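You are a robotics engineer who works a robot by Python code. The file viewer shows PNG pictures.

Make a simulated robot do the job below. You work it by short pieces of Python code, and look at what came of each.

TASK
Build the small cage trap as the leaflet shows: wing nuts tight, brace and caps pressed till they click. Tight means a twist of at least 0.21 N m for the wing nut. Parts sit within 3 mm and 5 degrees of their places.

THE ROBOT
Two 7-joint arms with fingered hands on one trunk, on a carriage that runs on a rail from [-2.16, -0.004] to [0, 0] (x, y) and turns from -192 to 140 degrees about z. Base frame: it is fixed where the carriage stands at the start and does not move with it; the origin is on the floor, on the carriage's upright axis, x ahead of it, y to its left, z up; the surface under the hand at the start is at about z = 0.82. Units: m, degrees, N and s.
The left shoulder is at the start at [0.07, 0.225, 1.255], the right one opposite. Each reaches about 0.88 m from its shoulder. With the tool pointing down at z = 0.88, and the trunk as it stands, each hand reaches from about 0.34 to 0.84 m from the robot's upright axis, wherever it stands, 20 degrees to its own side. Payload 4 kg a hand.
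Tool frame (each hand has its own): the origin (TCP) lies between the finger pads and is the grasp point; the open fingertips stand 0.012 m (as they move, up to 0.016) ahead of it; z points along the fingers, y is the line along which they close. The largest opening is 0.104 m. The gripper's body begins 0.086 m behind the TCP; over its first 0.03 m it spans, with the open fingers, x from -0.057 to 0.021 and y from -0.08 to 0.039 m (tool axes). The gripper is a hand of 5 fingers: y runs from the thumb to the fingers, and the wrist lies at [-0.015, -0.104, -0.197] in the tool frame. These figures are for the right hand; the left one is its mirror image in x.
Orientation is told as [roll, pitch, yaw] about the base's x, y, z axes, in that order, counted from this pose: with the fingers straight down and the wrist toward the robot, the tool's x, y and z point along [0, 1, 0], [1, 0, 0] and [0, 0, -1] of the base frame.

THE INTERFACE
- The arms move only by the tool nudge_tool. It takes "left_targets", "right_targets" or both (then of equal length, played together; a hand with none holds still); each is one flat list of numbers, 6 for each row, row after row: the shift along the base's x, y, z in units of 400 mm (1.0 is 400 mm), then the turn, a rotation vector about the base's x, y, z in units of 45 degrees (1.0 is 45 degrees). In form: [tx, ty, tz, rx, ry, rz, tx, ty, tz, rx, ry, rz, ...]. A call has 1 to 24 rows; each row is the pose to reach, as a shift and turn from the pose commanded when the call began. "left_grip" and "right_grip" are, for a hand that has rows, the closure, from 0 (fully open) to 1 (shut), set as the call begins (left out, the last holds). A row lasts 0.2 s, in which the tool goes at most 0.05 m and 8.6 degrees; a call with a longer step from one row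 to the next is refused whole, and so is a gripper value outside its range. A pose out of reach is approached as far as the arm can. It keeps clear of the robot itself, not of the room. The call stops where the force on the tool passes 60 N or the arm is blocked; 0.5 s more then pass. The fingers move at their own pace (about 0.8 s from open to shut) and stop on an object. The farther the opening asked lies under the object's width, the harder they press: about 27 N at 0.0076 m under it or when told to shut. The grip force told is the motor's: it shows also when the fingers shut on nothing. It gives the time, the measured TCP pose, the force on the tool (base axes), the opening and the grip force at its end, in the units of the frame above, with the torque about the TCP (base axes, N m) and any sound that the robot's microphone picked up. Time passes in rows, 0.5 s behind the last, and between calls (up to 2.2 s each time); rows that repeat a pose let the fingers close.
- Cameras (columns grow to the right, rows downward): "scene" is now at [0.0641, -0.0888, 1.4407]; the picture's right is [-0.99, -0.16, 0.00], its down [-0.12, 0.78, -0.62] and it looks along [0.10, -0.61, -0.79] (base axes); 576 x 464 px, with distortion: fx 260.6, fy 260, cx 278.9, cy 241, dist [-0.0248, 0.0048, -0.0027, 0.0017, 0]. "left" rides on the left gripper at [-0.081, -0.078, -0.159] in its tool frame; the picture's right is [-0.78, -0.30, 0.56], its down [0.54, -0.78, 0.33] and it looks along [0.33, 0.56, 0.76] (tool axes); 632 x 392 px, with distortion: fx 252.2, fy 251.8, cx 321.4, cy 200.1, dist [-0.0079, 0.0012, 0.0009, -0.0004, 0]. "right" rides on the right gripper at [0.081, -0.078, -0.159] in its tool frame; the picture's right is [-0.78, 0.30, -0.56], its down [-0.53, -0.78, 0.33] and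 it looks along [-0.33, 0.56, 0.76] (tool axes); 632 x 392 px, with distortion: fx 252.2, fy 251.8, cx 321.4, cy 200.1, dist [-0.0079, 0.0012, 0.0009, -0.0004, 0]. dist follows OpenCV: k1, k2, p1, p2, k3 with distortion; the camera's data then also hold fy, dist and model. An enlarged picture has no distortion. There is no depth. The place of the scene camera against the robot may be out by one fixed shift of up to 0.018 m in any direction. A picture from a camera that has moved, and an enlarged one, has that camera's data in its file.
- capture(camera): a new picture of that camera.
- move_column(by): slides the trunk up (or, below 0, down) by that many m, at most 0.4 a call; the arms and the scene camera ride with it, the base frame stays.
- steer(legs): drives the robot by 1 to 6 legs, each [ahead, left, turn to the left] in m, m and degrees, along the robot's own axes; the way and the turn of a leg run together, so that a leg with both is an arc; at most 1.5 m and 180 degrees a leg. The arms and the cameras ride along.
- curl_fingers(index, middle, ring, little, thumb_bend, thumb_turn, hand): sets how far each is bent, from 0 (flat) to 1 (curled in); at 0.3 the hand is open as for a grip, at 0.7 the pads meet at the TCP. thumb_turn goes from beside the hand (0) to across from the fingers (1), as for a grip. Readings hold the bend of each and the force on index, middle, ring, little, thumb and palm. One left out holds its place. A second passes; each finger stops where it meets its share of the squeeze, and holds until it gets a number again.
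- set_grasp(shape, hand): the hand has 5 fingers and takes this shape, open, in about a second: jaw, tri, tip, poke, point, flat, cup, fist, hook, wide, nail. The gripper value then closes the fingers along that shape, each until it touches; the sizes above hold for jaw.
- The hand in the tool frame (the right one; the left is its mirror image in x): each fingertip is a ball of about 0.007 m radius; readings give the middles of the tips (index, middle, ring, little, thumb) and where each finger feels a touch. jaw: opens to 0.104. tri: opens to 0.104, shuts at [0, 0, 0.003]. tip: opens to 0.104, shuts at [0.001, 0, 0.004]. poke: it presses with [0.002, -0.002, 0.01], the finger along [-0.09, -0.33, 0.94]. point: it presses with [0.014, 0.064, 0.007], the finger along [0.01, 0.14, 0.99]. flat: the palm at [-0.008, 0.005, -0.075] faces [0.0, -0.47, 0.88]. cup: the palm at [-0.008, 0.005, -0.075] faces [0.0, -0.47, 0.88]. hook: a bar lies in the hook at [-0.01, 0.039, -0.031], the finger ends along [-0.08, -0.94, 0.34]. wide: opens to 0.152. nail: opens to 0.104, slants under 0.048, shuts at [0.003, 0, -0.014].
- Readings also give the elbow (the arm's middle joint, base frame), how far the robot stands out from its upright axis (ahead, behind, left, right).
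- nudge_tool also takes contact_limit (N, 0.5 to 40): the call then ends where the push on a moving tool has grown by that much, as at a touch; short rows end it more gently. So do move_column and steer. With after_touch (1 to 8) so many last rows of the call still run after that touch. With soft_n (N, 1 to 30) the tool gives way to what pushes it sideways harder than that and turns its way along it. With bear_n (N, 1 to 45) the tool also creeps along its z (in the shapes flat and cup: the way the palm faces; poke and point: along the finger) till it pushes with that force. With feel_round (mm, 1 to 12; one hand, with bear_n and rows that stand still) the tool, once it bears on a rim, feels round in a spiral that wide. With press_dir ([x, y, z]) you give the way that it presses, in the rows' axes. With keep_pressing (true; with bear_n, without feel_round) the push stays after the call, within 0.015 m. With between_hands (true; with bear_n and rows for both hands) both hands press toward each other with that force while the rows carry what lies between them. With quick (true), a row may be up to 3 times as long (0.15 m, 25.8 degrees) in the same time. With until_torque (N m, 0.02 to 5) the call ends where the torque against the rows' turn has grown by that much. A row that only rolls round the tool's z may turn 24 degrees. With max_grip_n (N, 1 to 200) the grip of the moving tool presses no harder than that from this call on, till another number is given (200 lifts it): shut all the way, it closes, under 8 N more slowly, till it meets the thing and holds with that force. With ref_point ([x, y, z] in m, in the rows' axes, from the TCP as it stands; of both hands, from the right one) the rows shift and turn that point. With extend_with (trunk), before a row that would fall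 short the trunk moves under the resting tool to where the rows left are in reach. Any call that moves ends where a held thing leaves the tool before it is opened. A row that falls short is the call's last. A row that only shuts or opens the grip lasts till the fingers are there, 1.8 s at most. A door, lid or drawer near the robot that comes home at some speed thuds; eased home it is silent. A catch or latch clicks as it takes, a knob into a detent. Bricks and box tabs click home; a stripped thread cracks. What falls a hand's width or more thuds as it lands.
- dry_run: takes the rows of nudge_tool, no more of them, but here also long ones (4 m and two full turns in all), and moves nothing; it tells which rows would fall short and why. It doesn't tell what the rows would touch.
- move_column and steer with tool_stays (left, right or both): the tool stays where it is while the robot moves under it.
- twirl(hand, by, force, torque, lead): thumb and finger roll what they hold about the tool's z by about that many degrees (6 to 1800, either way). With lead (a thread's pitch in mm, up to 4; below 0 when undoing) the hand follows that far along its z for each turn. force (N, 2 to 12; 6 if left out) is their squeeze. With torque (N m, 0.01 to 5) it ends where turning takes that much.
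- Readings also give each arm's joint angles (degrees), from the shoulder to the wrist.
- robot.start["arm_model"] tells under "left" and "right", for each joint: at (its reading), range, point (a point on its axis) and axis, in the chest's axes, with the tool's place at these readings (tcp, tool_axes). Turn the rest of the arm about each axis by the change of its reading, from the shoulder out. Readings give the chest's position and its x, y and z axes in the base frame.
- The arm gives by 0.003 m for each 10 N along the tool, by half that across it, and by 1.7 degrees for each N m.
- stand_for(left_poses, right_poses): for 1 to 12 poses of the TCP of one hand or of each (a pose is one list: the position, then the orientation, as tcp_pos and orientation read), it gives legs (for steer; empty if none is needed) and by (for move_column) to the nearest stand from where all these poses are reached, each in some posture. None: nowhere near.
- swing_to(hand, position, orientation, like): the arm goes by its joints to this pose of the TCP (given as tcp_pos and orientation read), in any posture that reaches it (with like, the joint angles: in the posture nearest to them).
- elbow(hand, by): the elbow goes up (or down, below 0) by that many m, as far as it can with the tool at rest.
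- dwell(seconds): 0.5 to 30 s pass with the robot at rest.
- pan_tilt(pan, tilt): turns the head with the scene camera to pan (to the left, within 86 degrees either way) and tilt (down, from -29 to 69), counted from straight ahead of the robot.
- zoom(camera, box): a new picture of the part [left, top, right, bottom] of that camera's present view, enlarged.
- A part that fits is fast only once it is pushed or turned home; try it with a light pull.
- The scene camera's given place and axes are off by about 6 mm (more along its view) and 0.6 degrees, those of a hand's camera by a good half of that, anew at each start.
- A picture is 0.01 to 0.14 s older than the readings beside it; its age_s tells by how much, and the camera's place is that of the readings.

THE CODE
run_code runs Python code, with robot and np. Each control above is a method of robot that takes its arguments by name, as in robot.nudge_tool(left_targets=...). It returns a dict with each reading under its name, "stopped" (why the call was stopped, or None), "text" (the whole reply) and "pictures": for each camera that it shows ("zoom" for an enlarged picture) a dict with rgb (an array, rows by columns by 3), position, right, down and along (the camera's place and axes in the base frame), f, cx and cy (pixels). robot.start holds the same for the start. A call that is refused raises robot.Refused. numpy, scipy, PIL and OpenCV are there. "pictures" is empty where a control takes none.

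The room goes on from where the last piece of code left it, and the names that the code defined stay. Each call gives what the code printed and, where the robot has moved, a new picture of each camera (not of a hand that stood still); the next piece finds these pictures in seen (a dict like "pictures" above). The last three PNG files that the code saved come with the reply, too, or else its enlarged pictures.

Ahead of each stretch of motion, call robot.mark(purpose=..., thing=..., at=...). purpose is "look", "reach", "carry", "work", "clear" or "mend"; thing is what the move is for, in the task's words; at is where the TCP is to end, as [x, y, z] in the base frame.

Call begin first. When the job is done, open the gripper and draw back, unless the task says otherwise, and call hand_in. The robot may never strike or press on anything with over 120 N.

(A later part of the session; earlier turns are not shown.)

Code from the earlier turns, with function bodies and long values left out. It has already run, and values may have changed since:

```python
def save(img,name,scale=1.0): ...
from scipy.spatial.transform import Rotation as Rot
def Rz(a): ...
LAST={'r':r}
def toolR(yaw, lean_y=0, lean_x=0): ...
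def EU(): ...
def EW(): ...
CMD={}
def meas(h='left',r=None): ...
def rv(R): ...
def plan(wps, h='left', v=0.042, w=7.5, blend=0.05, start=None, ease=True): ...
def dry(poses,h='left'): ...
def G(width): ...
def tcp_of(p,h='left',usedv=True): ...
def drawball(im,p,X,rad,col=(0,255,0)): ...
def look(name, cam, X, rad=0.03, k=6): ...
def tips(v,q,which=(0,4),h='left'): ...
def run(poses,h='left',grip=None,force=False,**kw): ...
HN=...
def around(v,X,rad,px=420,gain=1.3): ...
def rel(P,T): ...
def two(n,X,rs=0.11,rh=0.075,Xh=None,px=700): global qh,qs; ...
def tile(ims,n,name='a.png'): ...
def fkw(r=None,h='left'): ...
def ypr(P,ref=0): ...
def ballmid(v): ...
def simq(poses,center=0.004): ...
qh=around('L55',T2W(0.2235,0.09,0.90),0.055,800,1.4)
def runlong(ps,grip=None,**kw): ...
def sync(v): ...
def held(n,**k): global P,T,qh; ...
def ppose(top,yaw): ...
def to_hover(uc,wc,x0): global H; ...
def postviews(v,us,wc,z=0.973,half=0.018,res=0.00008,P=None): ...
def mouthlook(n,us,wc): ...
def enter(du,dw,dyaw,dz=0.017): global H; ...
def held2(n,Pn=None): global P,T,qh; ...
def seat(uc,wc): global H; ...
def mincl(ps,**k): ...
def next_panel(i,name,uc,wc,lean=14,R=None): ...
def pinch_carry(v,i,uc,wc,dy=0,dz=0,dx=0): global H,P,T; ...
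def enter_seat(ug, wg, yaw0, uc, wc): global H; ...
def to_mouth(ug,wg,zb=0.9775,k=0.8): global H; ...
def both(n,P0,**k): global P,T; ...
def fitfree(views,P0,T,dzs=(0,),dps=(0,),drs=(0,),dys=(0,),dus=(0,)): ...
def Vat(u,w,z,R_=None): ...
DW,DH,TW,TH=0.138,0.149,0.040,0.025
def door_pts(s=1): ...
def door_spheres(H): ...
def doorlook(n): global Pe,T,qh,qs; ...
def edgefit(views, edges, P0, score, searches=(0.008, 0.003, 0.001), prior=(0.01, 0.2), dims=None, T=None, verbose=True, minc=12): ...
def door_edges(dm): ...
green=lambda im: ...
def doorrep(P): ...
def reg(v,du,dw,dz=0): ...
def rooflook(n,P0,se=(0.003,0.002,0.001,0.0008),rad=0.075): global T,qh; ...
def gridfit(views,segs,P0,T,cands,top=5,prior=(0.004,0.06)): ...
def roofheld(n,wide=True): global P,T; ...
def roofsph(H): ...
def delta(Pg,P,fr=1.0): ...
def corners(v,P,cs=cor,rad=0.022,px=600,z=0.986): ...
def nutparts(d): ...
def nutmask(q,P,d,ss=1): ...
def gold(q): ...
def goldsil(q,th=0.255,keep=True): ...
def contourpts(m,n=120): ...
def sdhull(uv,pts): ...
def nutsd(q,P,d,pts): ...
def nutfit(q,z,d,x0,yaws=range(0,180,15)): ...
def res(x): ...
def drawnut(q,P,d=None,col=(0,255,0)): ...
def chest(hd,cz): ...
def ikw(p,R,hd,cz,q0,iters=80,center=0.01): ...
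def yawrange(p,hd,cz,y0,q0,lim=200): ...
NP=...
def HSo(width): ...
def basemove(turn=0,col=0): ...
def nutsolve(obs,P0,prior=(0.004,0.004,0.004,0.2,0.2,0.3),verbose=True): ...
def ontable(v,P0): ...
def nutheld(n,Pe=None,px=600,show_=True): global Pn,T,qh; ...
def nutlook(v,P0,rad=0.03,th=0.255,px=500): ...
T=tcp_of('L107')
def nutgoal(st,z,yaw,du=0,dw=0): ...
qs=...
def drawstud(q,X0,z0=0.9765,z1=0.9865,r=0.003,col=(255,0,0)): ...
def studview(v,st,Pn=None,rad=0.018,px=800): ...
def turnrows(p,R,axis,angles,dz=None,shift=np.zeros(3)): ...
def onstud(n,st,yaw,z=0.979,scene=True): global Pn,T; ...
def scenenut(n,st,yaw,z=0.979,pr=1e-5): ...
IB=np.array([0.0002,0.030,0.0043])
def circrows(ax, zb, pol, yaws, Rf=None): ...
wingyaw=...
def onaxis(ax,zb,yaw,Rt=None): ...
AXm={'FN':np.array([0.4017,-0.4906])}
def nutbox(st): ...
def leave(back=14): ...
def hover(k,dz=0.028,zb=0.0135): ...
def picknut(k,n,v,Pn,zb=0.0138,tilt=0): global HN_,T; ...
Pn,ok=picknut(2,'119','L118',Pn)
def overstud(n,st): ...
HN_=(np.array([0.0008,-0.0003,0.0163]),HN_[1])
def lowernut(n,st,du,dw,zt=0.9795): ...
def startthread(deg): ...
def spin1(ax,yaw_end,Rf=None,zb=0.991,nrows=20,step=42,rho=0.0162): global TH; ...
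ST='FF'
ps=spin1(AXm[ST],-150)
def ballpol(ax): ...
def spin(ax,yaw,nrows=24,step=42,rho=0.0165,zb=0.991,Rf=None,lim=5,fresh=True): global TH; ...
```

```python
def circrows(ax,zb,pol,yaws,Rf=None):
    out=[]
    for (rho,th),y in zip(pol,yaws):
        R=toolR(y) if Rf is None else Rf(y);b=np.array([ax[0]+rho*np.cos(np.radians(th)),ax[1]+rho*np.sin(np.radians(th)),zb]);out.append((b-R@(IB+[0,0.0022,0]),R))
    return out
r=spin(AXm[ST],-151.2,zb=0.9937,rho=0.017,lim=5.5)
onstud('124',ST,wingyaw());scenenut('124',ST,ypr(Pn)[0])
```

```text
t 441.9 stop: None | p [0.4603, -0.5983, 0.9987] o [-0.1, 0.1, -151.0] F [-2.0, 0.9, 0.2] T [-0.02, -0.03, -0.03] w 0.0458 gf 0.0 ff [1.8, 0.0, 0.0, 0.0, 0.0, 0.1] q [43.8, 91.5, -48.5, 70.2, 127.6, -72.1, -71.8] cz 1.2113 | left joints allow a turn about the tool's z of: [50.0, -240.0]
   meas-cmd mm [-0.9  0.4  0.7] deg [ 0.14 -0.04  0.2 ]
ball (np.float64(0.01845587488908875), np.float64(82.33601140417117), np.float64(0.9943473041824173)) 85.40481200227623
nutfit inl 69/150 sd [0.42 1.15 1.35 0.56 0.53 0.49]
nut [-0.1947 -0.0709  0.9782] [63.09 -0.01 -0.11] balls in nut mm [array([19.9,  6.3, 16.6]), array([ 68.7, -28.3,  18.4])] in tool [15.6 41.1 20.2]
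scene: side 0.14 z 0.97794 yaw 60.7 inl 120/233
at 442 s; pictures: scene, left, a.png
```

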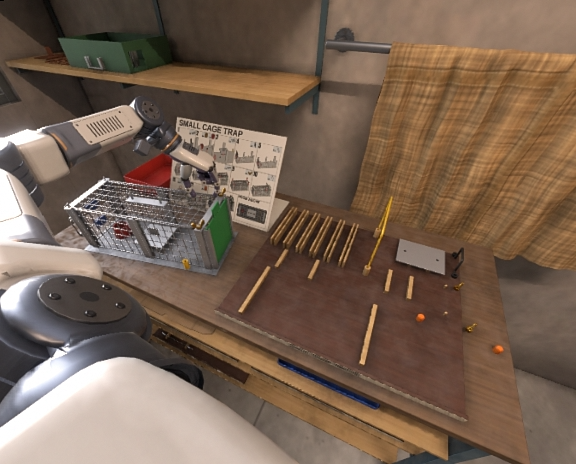

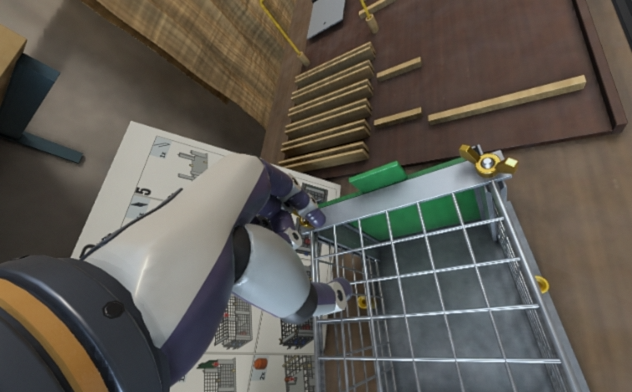

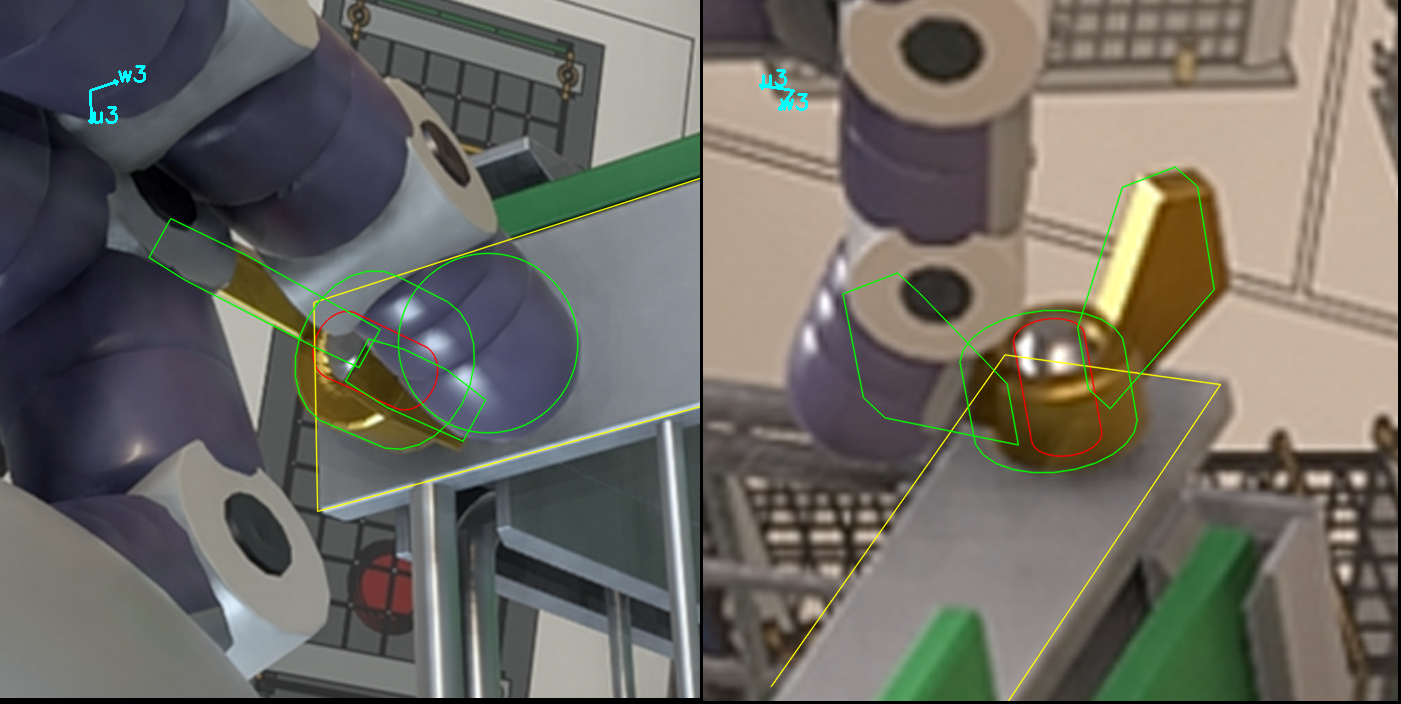

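```python
r=spin(AXm[ST],-151.2,nrows=20,step=30,zb=0.9912,rho=0.0155,lim=5,fresh=False)
onstud('125',ST,wingyaw(),z=0.977);scenenut('125',ST,ypr(Pn)[0],z=0.977)
```

```text
t 447.2 stop: stopped in row 16 (left hand): the force on the tool changed by as much as was asked; the commanded pose now lies on the row's line, as far along as the tool got | p [0.4701, -0.6035, 0.9941] o [-0.3, 0.1, -151.4] F [0.0, 2.1, -0.2] T [0.04, -0.04, -0.04] w 0.046 gf 0.0 ff [1.3, 0.0, 0.0, 0.0, 0.1, 0.0] q [43.4, 89.3, -46.4, 66.0, 126.0, -74.8, -73.6] cz 1.2113 | left joints allow a turn about the tool's z of: [50.0, -60.0] / stopped in row 16 (left hand): the force on the tool changed by as much as was asked; the commanded pose now lies on the row's line, as far along as the tool got
ball (np.float64(0.018006076748396774), np.float64(47.55447802166707), np.float64(0.9897466584503709)) 217.40481200227623
nutfit inl 79/187 sd [0.45 0.75 0.93 0.52 0.5  0.51]
nut [-0.1954 -0.0732  0.977 ] [16.78 -0.07 -0.24] balls in nut mm [array([18.4,  9.1, 13.8]), array([77.2, 21.9, 16. ])] in tool [ 6.2 48.5 17.8]
scene: side 0.10 z 0.97698 yaw 16.3 inl 122/239
at 447 s; pictures: scene, left, a.png
```

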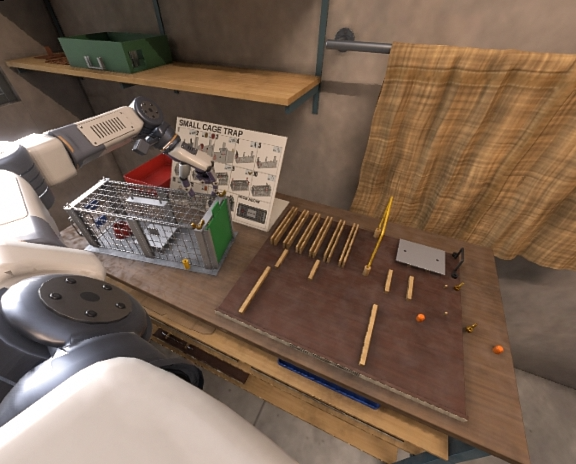

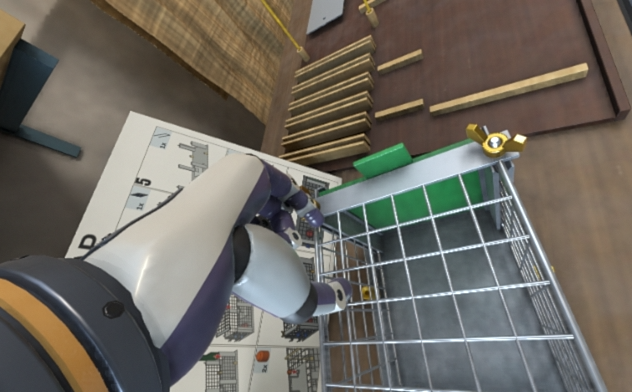

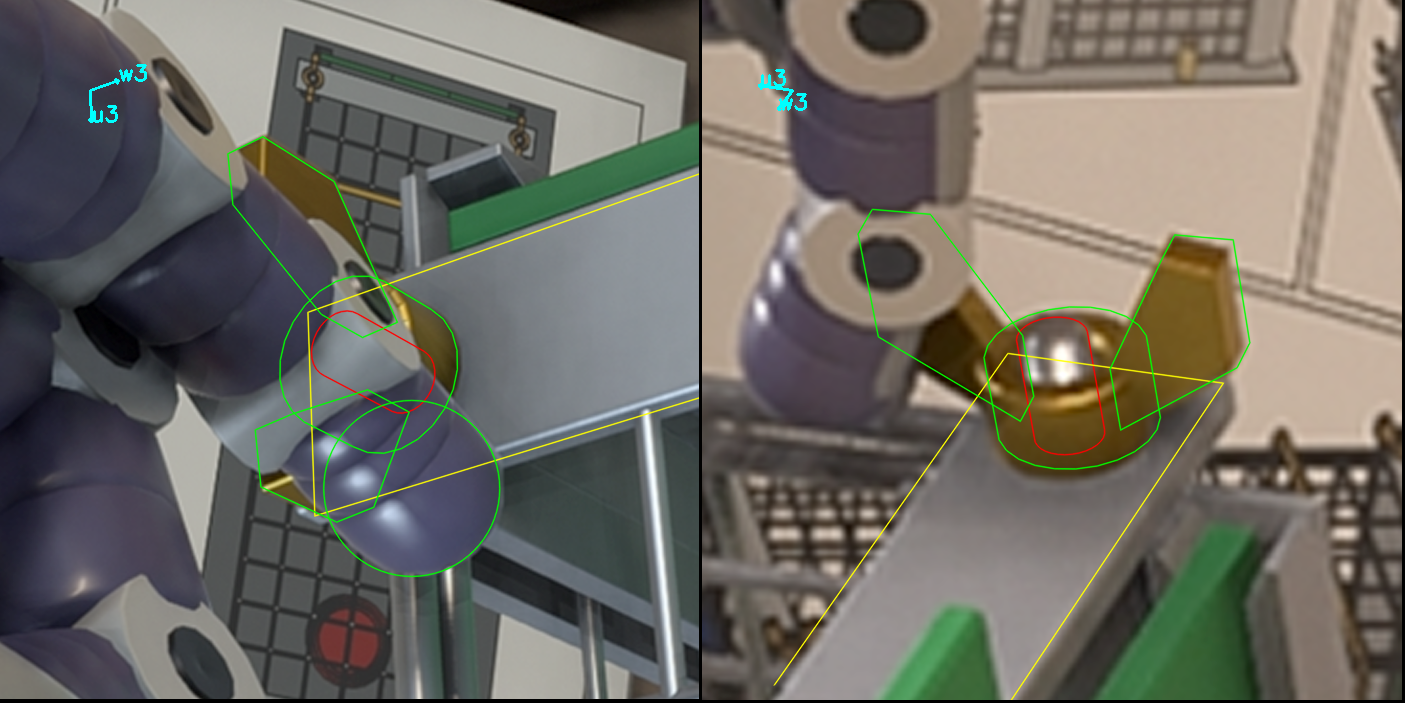

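```python
def straddle(n,st,yaw,wy,Rt=None):
    CMD['left']=meas();p,R=CMD['left'];tg=onaxis(AXm[st],0.9895,yaw,Rt)
    b=p+R@IB-np.r_[AXm[st],0];b[2]=0;back=np.cross([0,0,1],b/np.linalg.norm(b))*0.003
    Rm=Rot.from_rotvec(rv(tg[1]@R.T)*0.1).as_matrix()@R;Re=Rot.from_rotvec(rv(tg[1]@R.T)*0.9).as_matrix()@R
    ps=plan([(p+back+[0,0,0.017],Rm,0.012),(tg[0]+[0,0,0.018],Re,0.025),(tg[0],tg[1],0.009)],w=8.3,blend=0.008)
    print(len(ps),dry(ps),simq(ps)[-1])
    if mincl(ps,hs=HSo(0.046),skip=('stud'+st,))>3:
        robot.mark(purpose='reach',thing='wing nut',at=list(map(float,tg[0])))
        run(ps);onstud(n,st,wy,z=0.9767)
straddle('126','FF',-112,16.5)
```

```text
9 every row is in reach
left fingertips at the last pose, as now bent (base frame): [[0.422, -0.66, 0.989], [0.442, -0.632, 1.04], [0.458, -0.635, 1.048], [0.469, -0.638, 1.055], [0.444, -0.603, 0.99]] [ 39.  97. -49.  88. 106. -45. -17.   0.]
clear mm: [(5.7, 'roofp', 'ttip', 8), (15.1, 'postFF', 'itip', 0), (18.6, 'side1', 'itip', 0), (24.7, 'doorp', 'itip', 8)] | rows 9 ik err 0.0000 q_end [ 39.  97. -49.  88. 106. -45. -17.]
t 449.4 stop: None | p [0.4321, -0.6331, 0.9924] o [-0.1, 0.2, -111.7] F [0.5, 0.3, -0.9] T [0.0, 0.04, 0.01] w 0.047 gf 0.0 ff [0.0, 0.0, 0.0, 0.1, 0.1, 0.0] q [37.0, 96.7, -46.8, 88.1, 105.6, -44.9, -16.4] cz 1.2113 | left joints allow a turn about the tool's z of: [90.0, -200.0]
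   meas-cmd mm [ 0.7 -1.9 -0.6] deg [0.22 0.02 0.3 ]
nutfit inl 224/244 sd [0.17 0.32 0.55 0.39 0.43 0.45]
nut [-0.1941 -0.0719  0.9772] [16.61  0.08 -0.21] balls in nut mm [array([-18.1, -25. ,  10.1]), array([19.9, 23. , 13.2])] in tool [-0.9 -1.1 14.9]
at 449 s; pictures: scene, left, a.png
```

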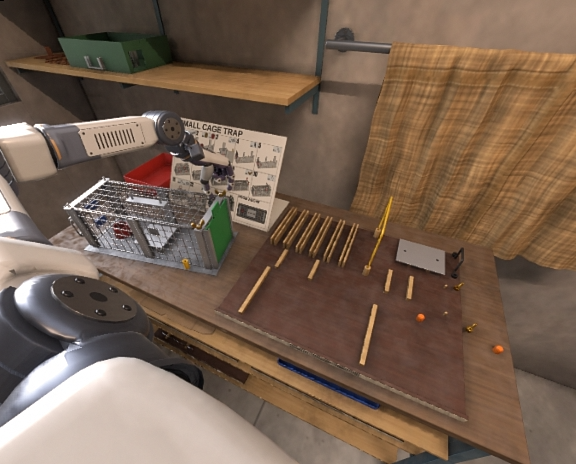

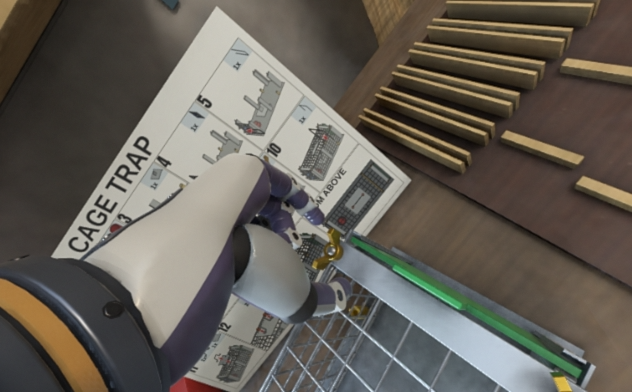

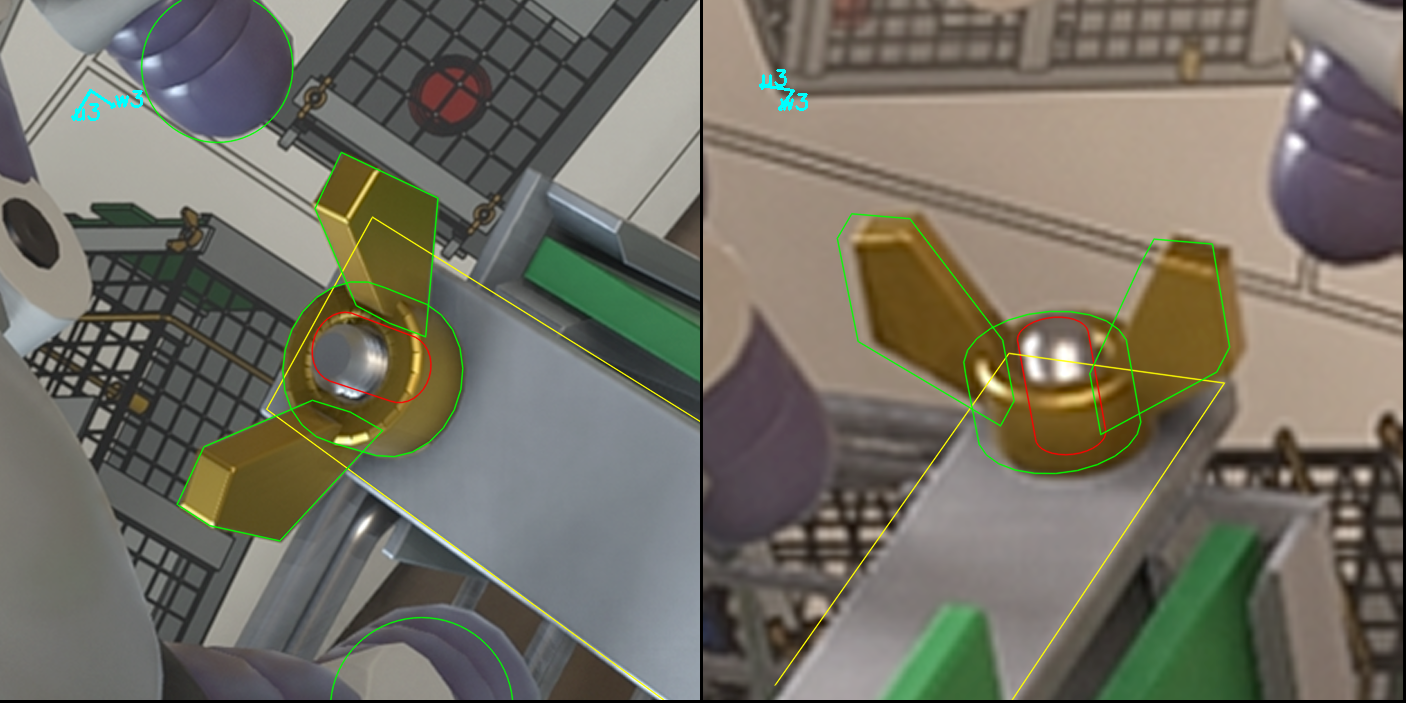

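```python
def twist(n,st,tq=0.31,total=92,want=(-0.0012,0.001),dz=0.0005,step=None):
    CMD['left']=meas();p,R=CMD['left'];h=rel(Pn,T)[0];sh=R@np.array([h[0]-want[0],h[1]-want[1],0])+[0,0,dz]
    ax=p+R@np.array([want[0]-0.0008,want[1],0]);ang=[0,-3,-9]+list(np.linspace(-15,-total,21))
    ps=turnrows(p,R,ax,ang,shift=sh);y0=ypr(Pn)[0]
    robot.mark(purpose='work',thing='wing nut',at=list(map(float,ps[-1][0])))
    r=run(ps,grip=G(0.015),max_grip_n=25,until_torque=tq);print(r['left_fingertips'][::4],r['left_touch'])
    onstud(n,st,y0-43,z=0.9767)
    try:scenenut(n,st,y0-43,z=0.9767)
    except Exception as e:print('scene hidden')
twist('127','FF')
```

```text
t 455.7 stop: stopped in row 20 (left hand): the torque grew by the amount asked; the commanded pose is now the measured one | p [0.431, -0.6353, 0.9945] o [0.4, -0.7, 178.1] F [-1.3, 0.2, 0.0] T [0.03, -0.01, 0.21] w 0.0141 gf 0.6 ff [7.3, 0.0, 0.0, 0.1, 7.4, 0.0] q [60.1, 68.6, -41.2, 46.4, 105.7, -103.5, -96.3] cz 1.2113 | left joints allow a turn about the tool's z of: [20.0, -270.0] / stopped in row 20 (left hand): the torque grew by the amount asked; the commanded pose is now the measured one
[[0.0005, 0.0134, 0.0049], [-0.0078, -0.0124, 0.0014]] [[-0.0056, 0.0144, 0.0027], None, None, None, [-0.0024, -0.0132, 0.001]]
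nutfit inl 62/178 sd [0.8  0.63 1.39 0.54 0.55 1.47]
nut [-0.1944 -0.0727  0.9772] [-21.73  -0.02   0.01] balls in nut mm [array([-12.5,  -7.9,  11.7]), array([ 9. ,  8.7, 14.9])] in tool [-2.8 -1.1 16.4]
scene: side -0.24 z 0.97675 yaw -20.0 inl 69/241
at 456 s; pictures: scene, left, a.png
```

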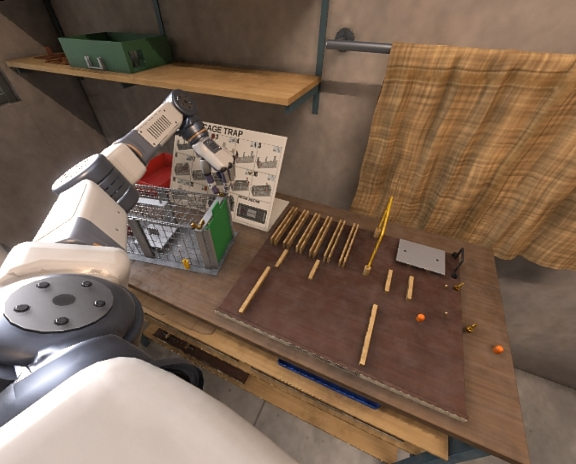

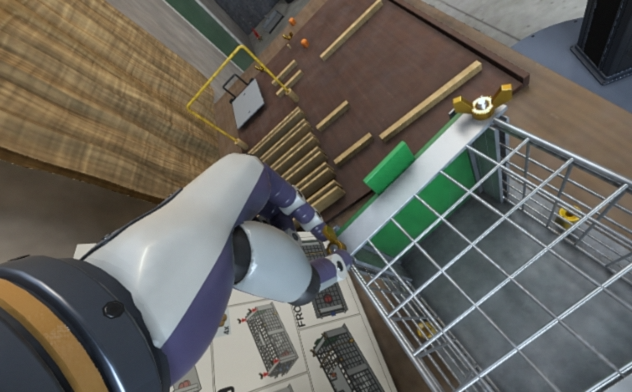

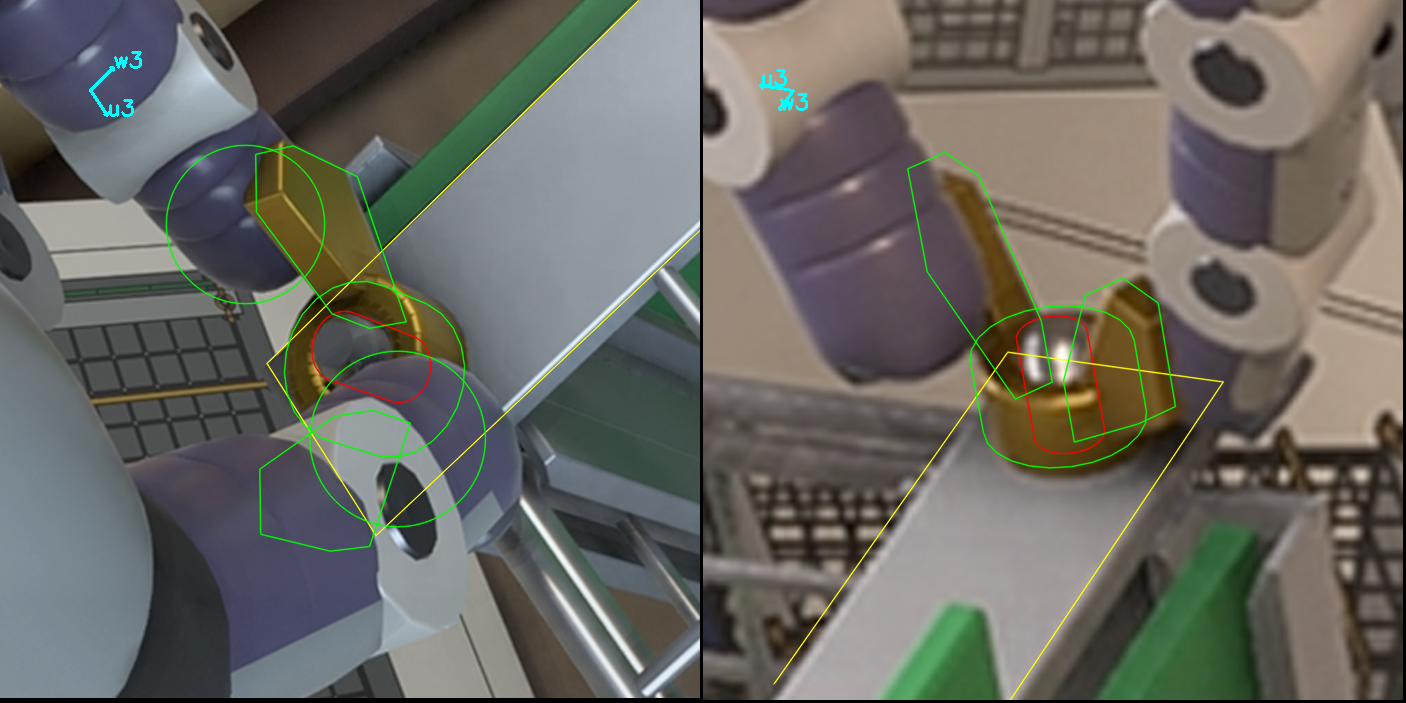

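```python
def tonut(k,n,via,zb=0.0135,w=0.046):
    global Pn
    pre=leave();hv=hover(k,zb=zb)
    ps=pre+plan([(pre[-1][0]+[-0.005,0,0.04],None,0.025)]+via+[(hv[0]+[0.005,0.005,0.025],hv[1]),(hv[0],hv[1],0.015)],start=pre[-1],blend=0.05,v=0.045,w=8.2)
    print(len(ps),dry(ps)[:200],simq(ps)[-1])
    if mincl(ps,hs=HSo(w),top=6,skip=('stud'+ST,))>5 and dry(ps).startswith('every'):
        robot.mark(purpose='reach',thing='wing nut',at=list(map(float,hv[0])))
        runlong(ps,grip=G(w));nutbox(ST)
        two(n,NP[k][0]+[0,0,0.025],0.05,0.045);tips('L'+n,qh);Pn=ontable('L'+n,(NP[k][0],Rz(NP[k][1])));tile([qs['rgb'],drawnut(qh,Pn)],2,'a.png');print(tcp_of('L'+n)[0],fkw()[0])
tonut(1,'128',[(np.array([0.03,-0.62,1.045]),toolR(-145)),(np.array([-0.14,-0.64,1.0]),toolR(-135))])
```

```text
23 every row is in reach
left fingertips at the last pose, as now bent (base frame): [[-0.252, -0.714, 0.867], [-0.233, -0.707, 0.92], [-0.22, -0.715, 0.929], [-0.211, -0.722, 0.935], [-0.24, -0.688, 0.8 [ 69.   0. -67.  40.  51. -51.  14.   0.]
clear mm: [(6.8, 'roofp', 'ttip', 0), (12.4, 'postFF', 'itip', 0), (12.5, 'side1', 'ttip', 0), (15.8, 'doorp', 'itip', 0), (18.4, 'handle', 'rpip', 22), (34.7, 'tray', 'ttip', 22)] | rows 23 ik err 0.0000 q_end [ 69.   0. -67.  40.  51. -51.  14.]
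t 460.7 stop: None | p [-0.2437, -0.7043, 0.8734] o [0.0, 0.1, -132.6] F [0.9, 0.7, -0.2] T [-0.01, -0.01, -0.03] w 0.0449 gf 0.0 ff [0.0, 0.1, 0.1, 0.1, 0.0, 0.1] q [67.4, -1.1, -62.8, 39.0, 47.6, -52.2, 12.0] cz 1.213 | left joints allow a turn about the tool's z of: [20.0, -50.0]
   meas-cmd mm [-0.7  0.1  0.4] deg [ 0.07 -0.07 -0.5 ]
nutfit inl 209/219 sd [0.05 0.05 0.01 0.01 0.01 0.25]
nut [-0.2422 -0.7036  0.828 ] 47.03 balls in nut mm [array([-30.6,   0.6,  40.4]), array([30.3,  1.1, 41.2])]
[-0.2433 -0.7033  0.8722] [-0.2451 -0.7039  0.8724]
at 461 s; pictures: scene, left, a.png
```

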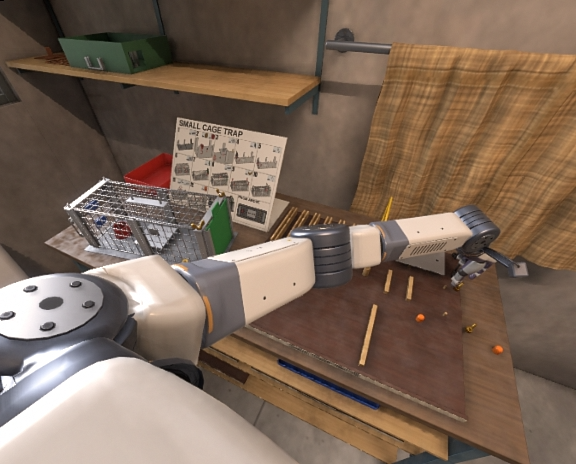

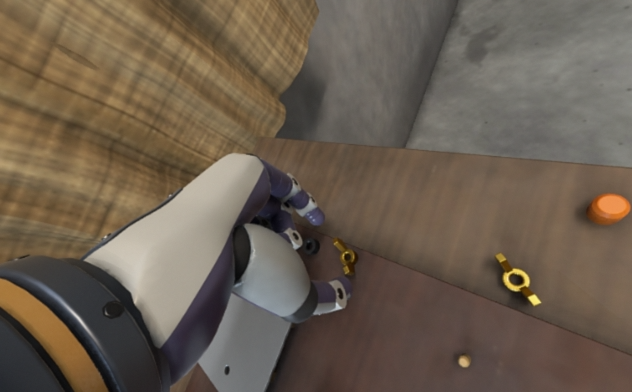

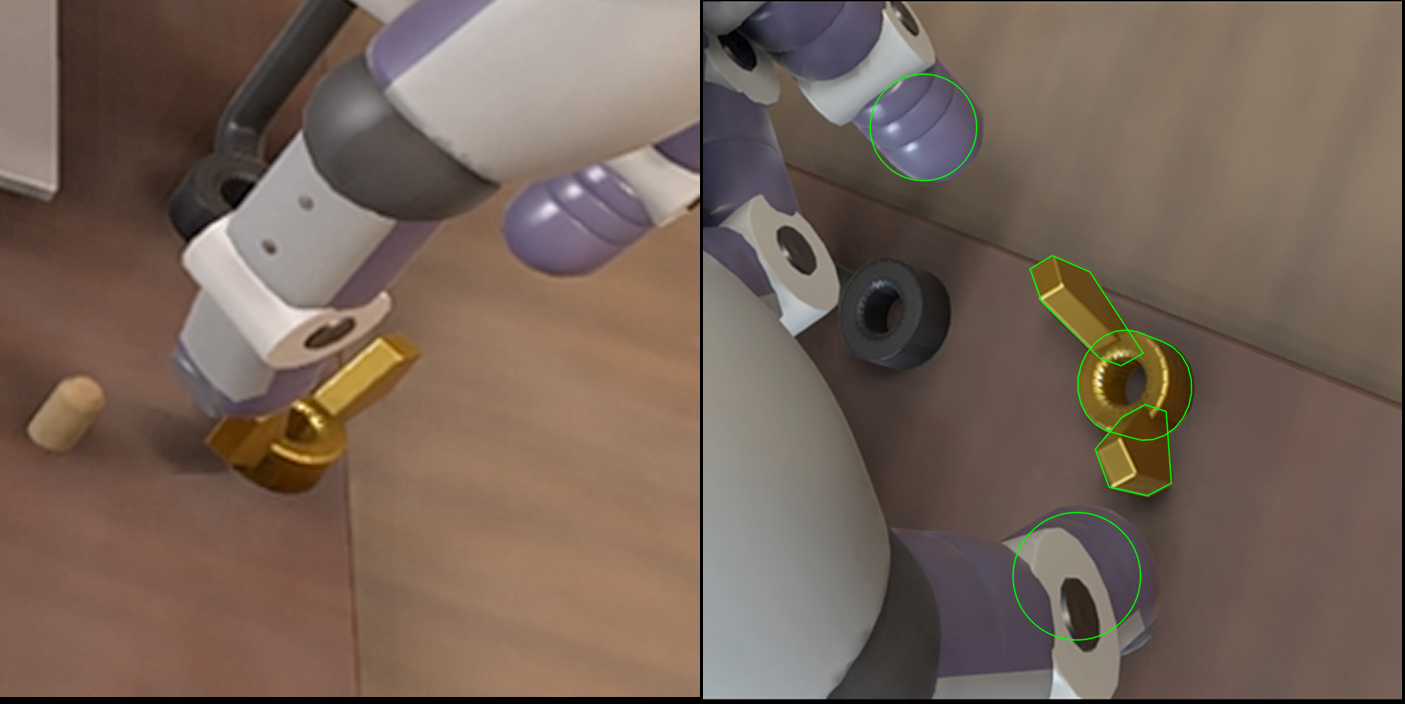

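```python
look('S128h','scene',[[-0.24,-0.73,0.83],[-0.24,-0.84,0.83],[-0.24,-0.79,0.93]],0.05,6)
q=around('S128h',np.array([-0.24,-0.76,0.88]),0.09,900);T=tcp_of('L128')
for h,nm in zip(HSo(0.045),HN):
    if nm in('mdip','rdip','mpip','rpip','lpip','ipip','idip'):drawball(q['rgb'],q,T[0]+T[1]@h[:3],h[3])
ims=[q['rgb']]
save(q['rgb'],'a.png')
ims=[around(v,np.array([-0.239,-0.79,0.85]),0.07,600)['rgb'] for v in('S103n','S1','S4','L15m','R1','S2')];tile(ims,3,'b.png')
```

```text
at 461 s; pictures: a.png, b.png
```

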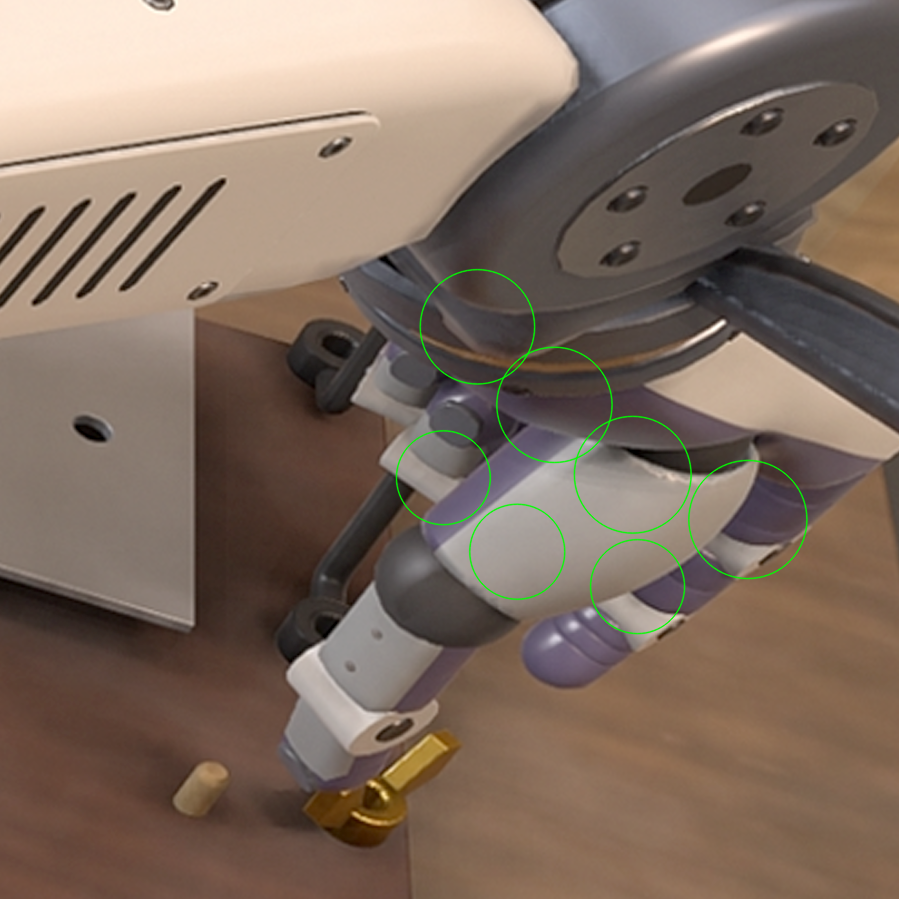

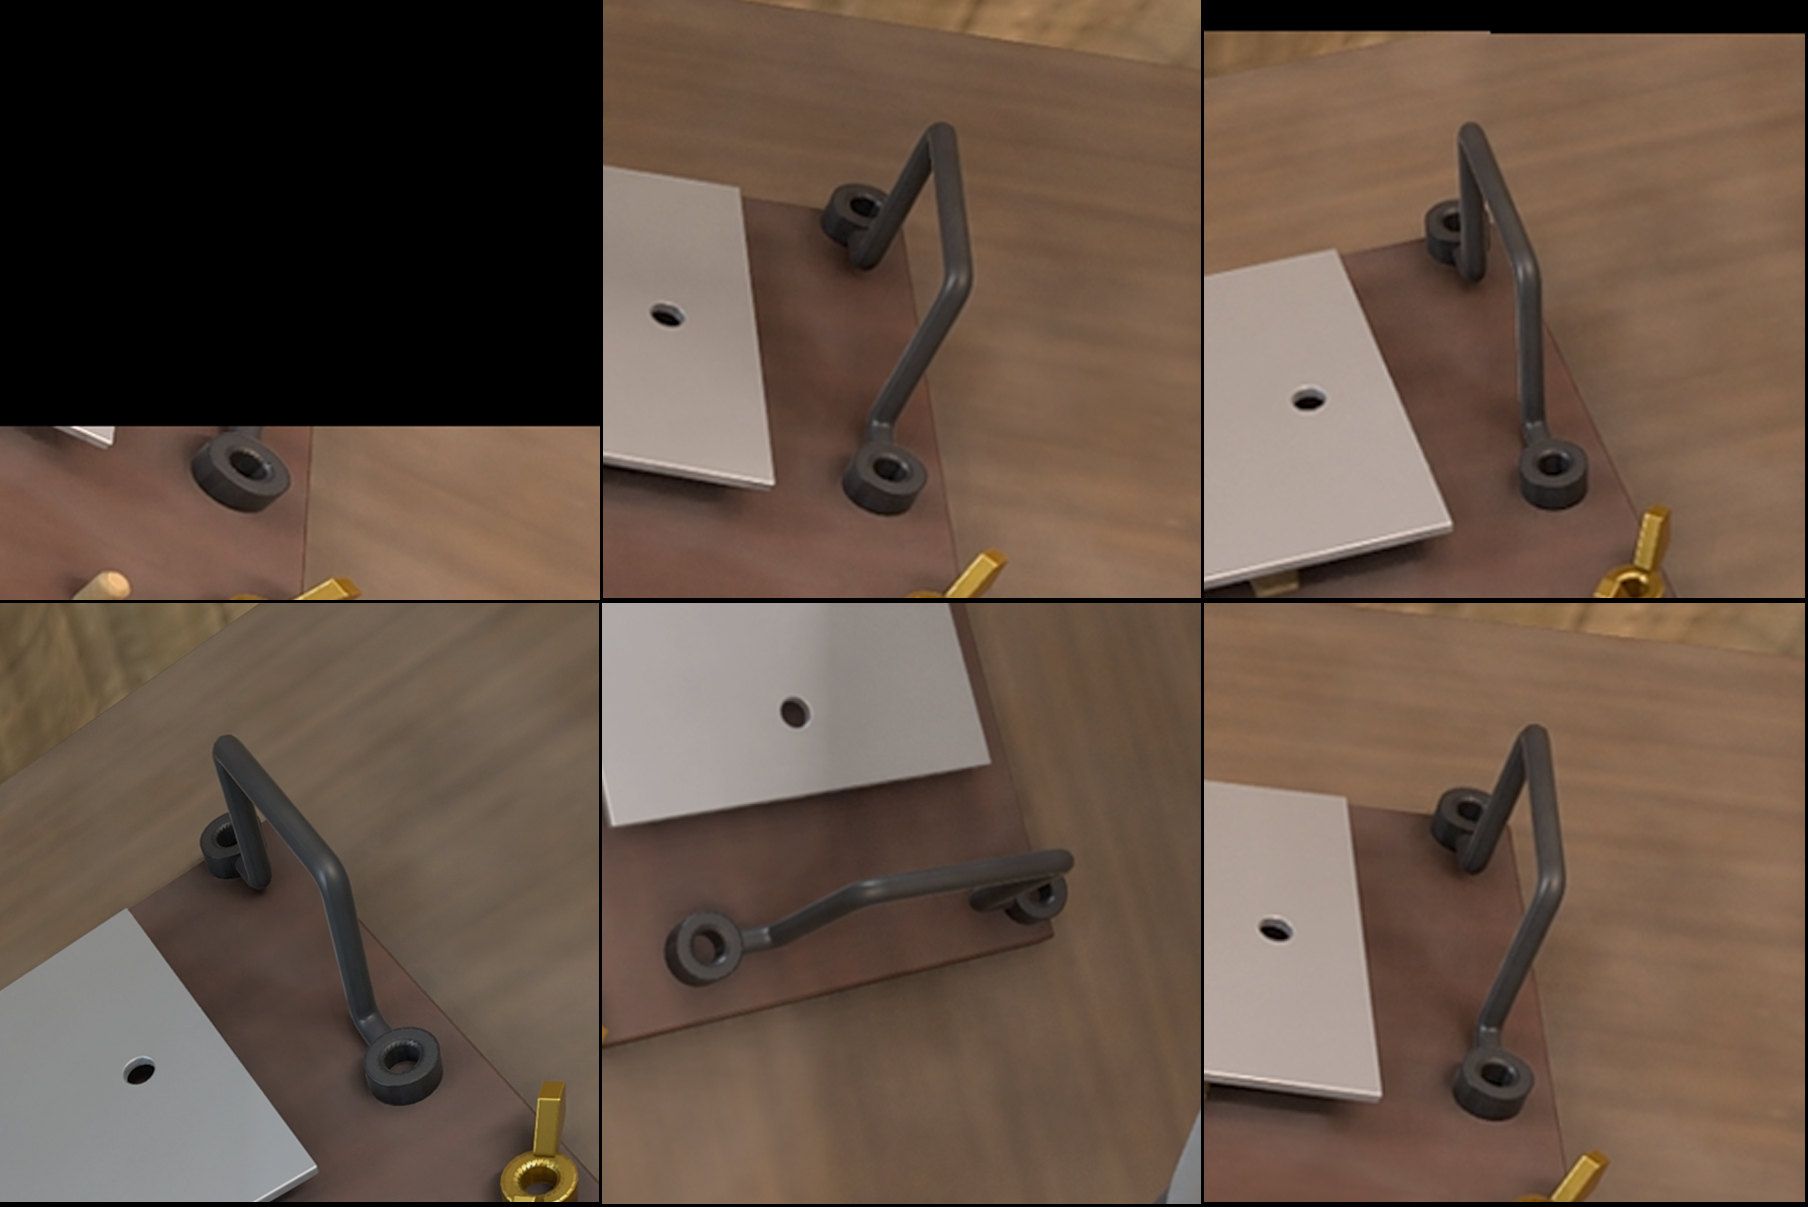

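```python
Qh={v:around(v,np.array([-0.239,-0.79,0.85]),0.07,600) for v in('S1','S4','L15m','R1')}
def tri2(obs):
    A=np.zeros((3,3));b=np.zeros(3);L=[]
    for q,u,v in obs:
        d=q['along']+q['right']*(u-q['cx'])/q['f']+q['down']*(v-q['cy'])/q['f'];d=d/np.linalg.norm(d);M=np.eye(3)-np.outer(d,d);A+=M;b+=M@q['position'];L.append((M,q['position']))
    X=np.linalg.solve(A,b);return X,np.round([np.linalg.norm(M@(X-o))*1000 for M,o in L],1)
pts={'topN':[(355,283),(324,268),(337,265),(260,289)],'topF':[(338,135),(266,134),(226,145),(460,257)],'ringN':[(286,467),(349,463),(402,451),(104,341)]}
HP={}
for k,l in pts.items():HP[k],e=tri2([(Qh[v],*uv) for v,uv in zip(Qh,l)]);print(k,HP[k],e)
def segd(X,a,b):t=np.clip((X-a)@(b-a)/((b-a)@(b-a)),0,1);return np.linalg.norm(X-a-t*(b-a))
for ly in(0,-12,12):
    R=toolR(-133,ly);p=Pn[0]+[0,0,0.0138]-R@np.array([0.0003,0,0.0035]);out=[]
    for h,nm in zip(HSo(0.045),HN):
        X=p+R@h[:3];out.append((round((min(segd(X,HP['topN'],HP['topF']),segd(X,HP['topN'],HP['topN']*[1,1,0]+[0,0.002,0.83]))-h[3]-0.003)*1000,1),nm))
    print(ly,sorted(out)[:4],dry([(p,R)])[:40])
```

```text
topN [-0.2382 -0.765   0.8796] [1.1 0.3 1.5 0.2]
topF [-0.2402 -0.818   0.8772] [0.2 0.2 0.6 0.3]
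ringN [-0.2373 -0.7467  0.8373] [0.7 0.4 0.9 0.2]
0 [(np.float64(5.4), 'lpip'), (np.float64(6.8), 'rpip'), (np.float64(21.3), 'mpip'), (np.float64(24.1), 'rdip')] every row is in reach
left fingertips at
-12 [(np.float64(0.3), 'rpip'), (np.float64(4.5), 'lpip'), (np.float64(13.8), 'mpip'), (np.float64(21.7), 'rdip')] every row is in reach
left fingertips at
12 [(np.float64(13.3), 'lpip'), (np.float64(15.9), 'rpip'), (np.float64(27.9), 'rdip'), (np.float64(29.4), 'mpip')] every row is in reach
left fingertips at
at 461 s; pictures: scene
```

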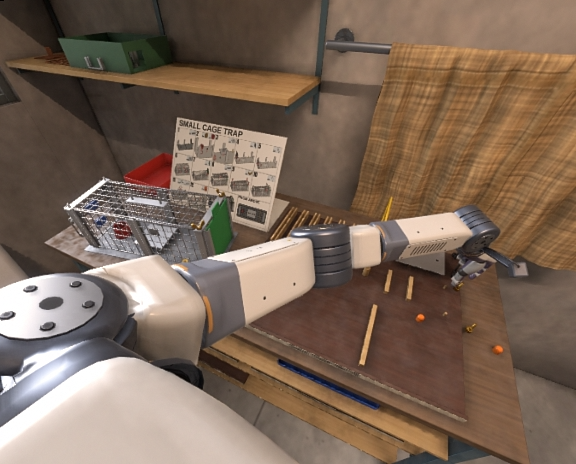

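```python
def picknut(k,n,v,Pn,zb=0.0138,ly=0,lx=0):
    global HN_,T
    sync(v);Rt=toolR(ypr(Pn)[0]%180-180,ly,lx);bm=np.array([0.0003,-0.0004,0.0035])
    tg=Pn[0]+[0,0,zb]-Rt@bm
    run(plan([(tg+[0,0,0.016],Rt,0.01),(tg,Rt,0.007)],blend=0.006,w=5))
    two(n,Pn[0]+[0,0,0.012],0.04,0.035);Pn=ontable('L'+n,Pn);b=Pn[1].T@(ballmid('L'+n)-Pn[0])*1000;print('mid',b)
    if abs(b[1])>1.6 or abs(b[2]-zb*1000)>2.2:
        tips('L'+n,qh);tile([qs['rgb'],drawnut(qh,Pn)],2,'a.png');return Pn,False
    return closenut(n,Pn,b)
def closenut(n,Pn,b):
    global HN_,T
    p,R=CMD['left'];p=p-Pn[1][:,1]*b[1]/1000
    run([(p,R)]*4,grip=1.0,max_grip_n=8)
    two(n+'g',Pn[0]+[0,0,0.012],0.04,0.035);Pn=ontable('L'+n+'g',Pn);T=tcp_of('L'+n+'g');HN_=rel(Pn,T);print(HN_[0],LAST['r']['left_touch'])
    tips('L'+n+'g',qh);tile([qs['rgb'],drawnut(qh,Pn)],2,'a.png');return Pn,True
Pn,ok=picknut(1,'129','L128',Pn,ly=12)
```

```text
t 462.2 stop: None | p [-0.2427, -0.702, 0.8472] o [11.9, 0.2, -133.1] F [0.0, -0.7, -0.1] T [0.0, 0.0, -0.03] w 0.0449 gf 0.0 ff [0.0, 0.0, 0.0, 0.0, 0.0, 0.0] q [70.9, -2.7, -82.4, 38.7, 46.4, -49.0, 22.7] cz 1.2116 | left joints allow a turn about the tool's z of: [20.0, -40.0]
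   meas-cmd mm [0.5 1.2 2. ] deg [ 0.21 -0.06 -0.13]
nutfit inl 178/244 sd [0.05 0.07 0.01 0.01 0.01 0.36]
nut [-0.2438 -0.7056  0.828 ] 46.73 balls in nut mm [array([-28.1,   1.6,  15.5]), array([32.8,  2. , 16.3])]
mid [ 2.3795  1.7961 15.8722]
at 462 s; pictures: scene, left, a.png
```

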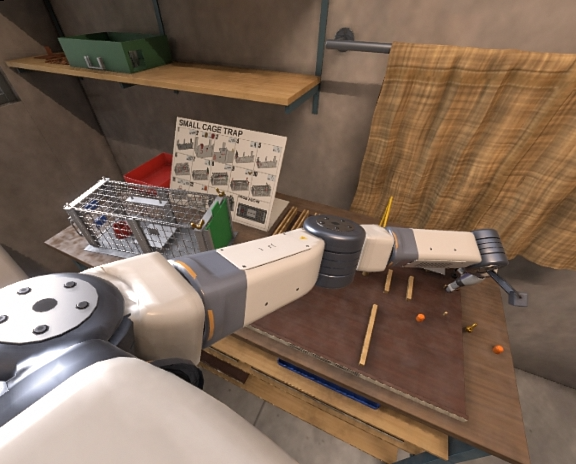

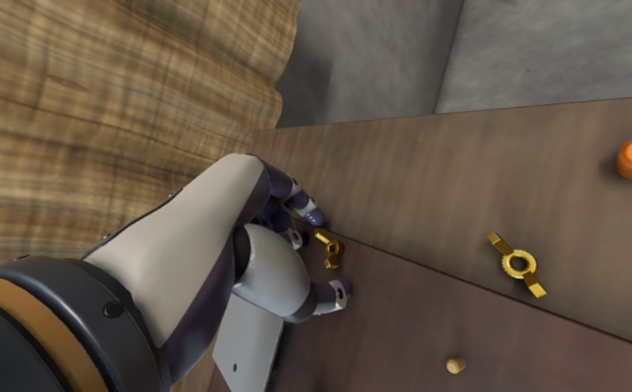

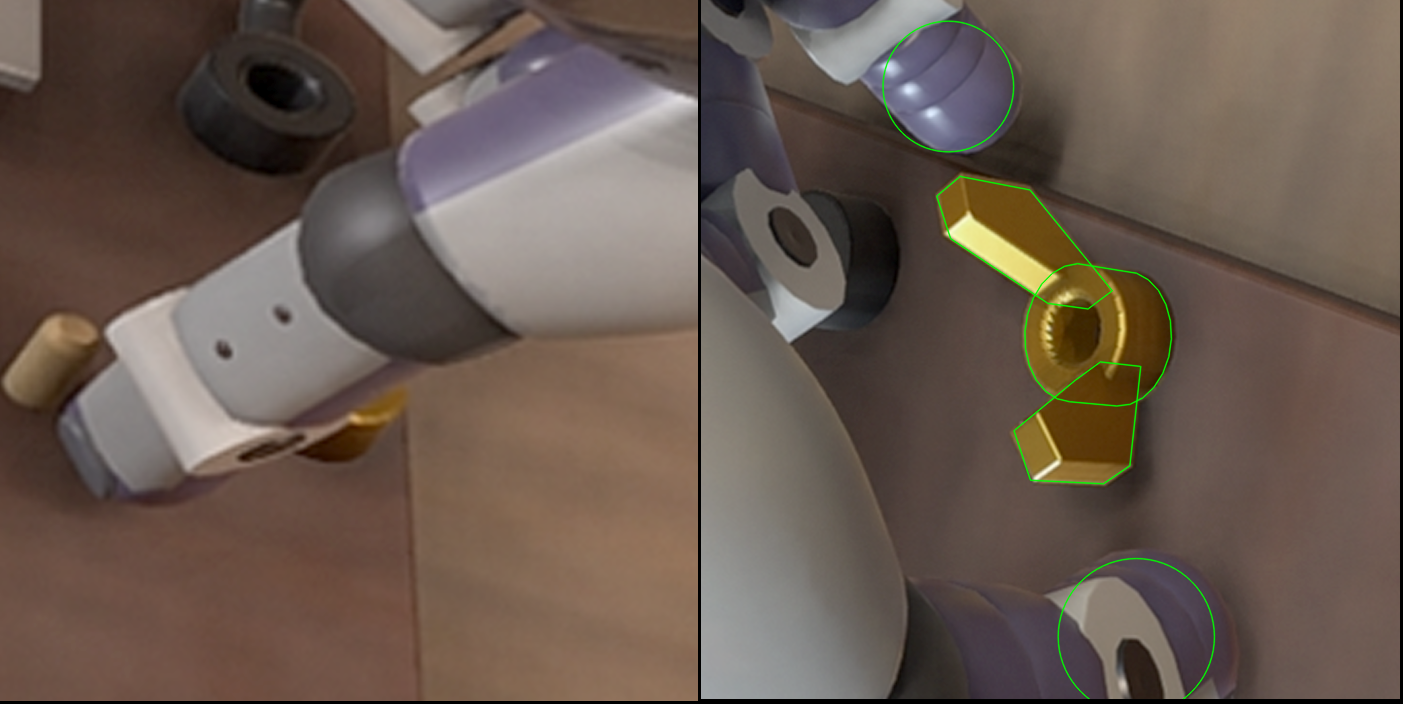

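```python
p,R=CMD['left'];CMD_=p-Pn[1]@np.array([0.0018,0.0014,0.0014])
run([(CMD_,R)]*2)
look('L130','left',Pn[0]+[0,0,0.012],0.035,4);Pn=ontable('L130',Pn);b=Pn[1].T@(ballmid('L130')-Pn[0])*1000;print(b)
if abs(b[1])<1.6:Pn,ok=closenut('130',Pn,b*0.6)
```

```text
t 463.0 stop: None | p [-0.2427, -0.707, 0.8439] o [11.9, 0.2, -133.1] F [-0.4, 0.9, -0.7] T [0.0, 0.0, -0.01] w 0.0449 gf 0.1 ff [0.1, 0.1, 0.0, 0.1, 0.0, 0.0] q [70.8, -3.6, -82.0, 36.4, 47.0, -48.1, 21.3] cz 1.2116 | left joints allow a turn about the tool's z of: [20.0, -40.0]
   meas-cmd mm [ 0.8 -1.5  0.1] deg [ 0.21 -0.06 -0.13]
nutfit inl 191/247 sd [0.05 0.07 0.01 0.01 0.01 0.36]
nut [-0.2422 -0.7057  0.828 ] 46.74 balls in nut mm [array([-30.8,  -0.6,  13.3]), array([30.1, -0.2, 14.2])]
[-0.3041 -0.3813 13.7602]
t 464.9 stop: None | p [-0.2428, -0.7069, 0.8438] o [11.9, 0.2, -133.1] F [0.8, 0.2, 0.0] T [0.0, 0.01, 0.01] w 0.0247 gf 7.9 ff [8.8, 0.1, 0.0, 0.0, 8.8, 0.0] q [70.8, -3.6, -82.0, 36.4, 46.9, -48.1, 21.3] cz 1.2116 | left joints allow a turn about the tool's z of: [20.0, -40.0]
   meas-cmd mm [ 0.8 -1.6  0. ] deg [ 0.21 -0.06 -0.13]
nutfit inl 169/194 sd [0.07 0.08 0.01 0.01 0.01 0.5 ]
nut [-0.242  -0.7054  0.828 ] 46.71 balls in nut mm [array([-20.2,   0.1,  13.1]), array([21.6,  0.2, 14.5])]
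[-0.003  -0.001   0.0166] [[0.0002, 0.0143, 0.0037], None, None, None, [-0.0001, -0.018, 0.0024]]
at 465 s; pictures: scene, left, a.png
```

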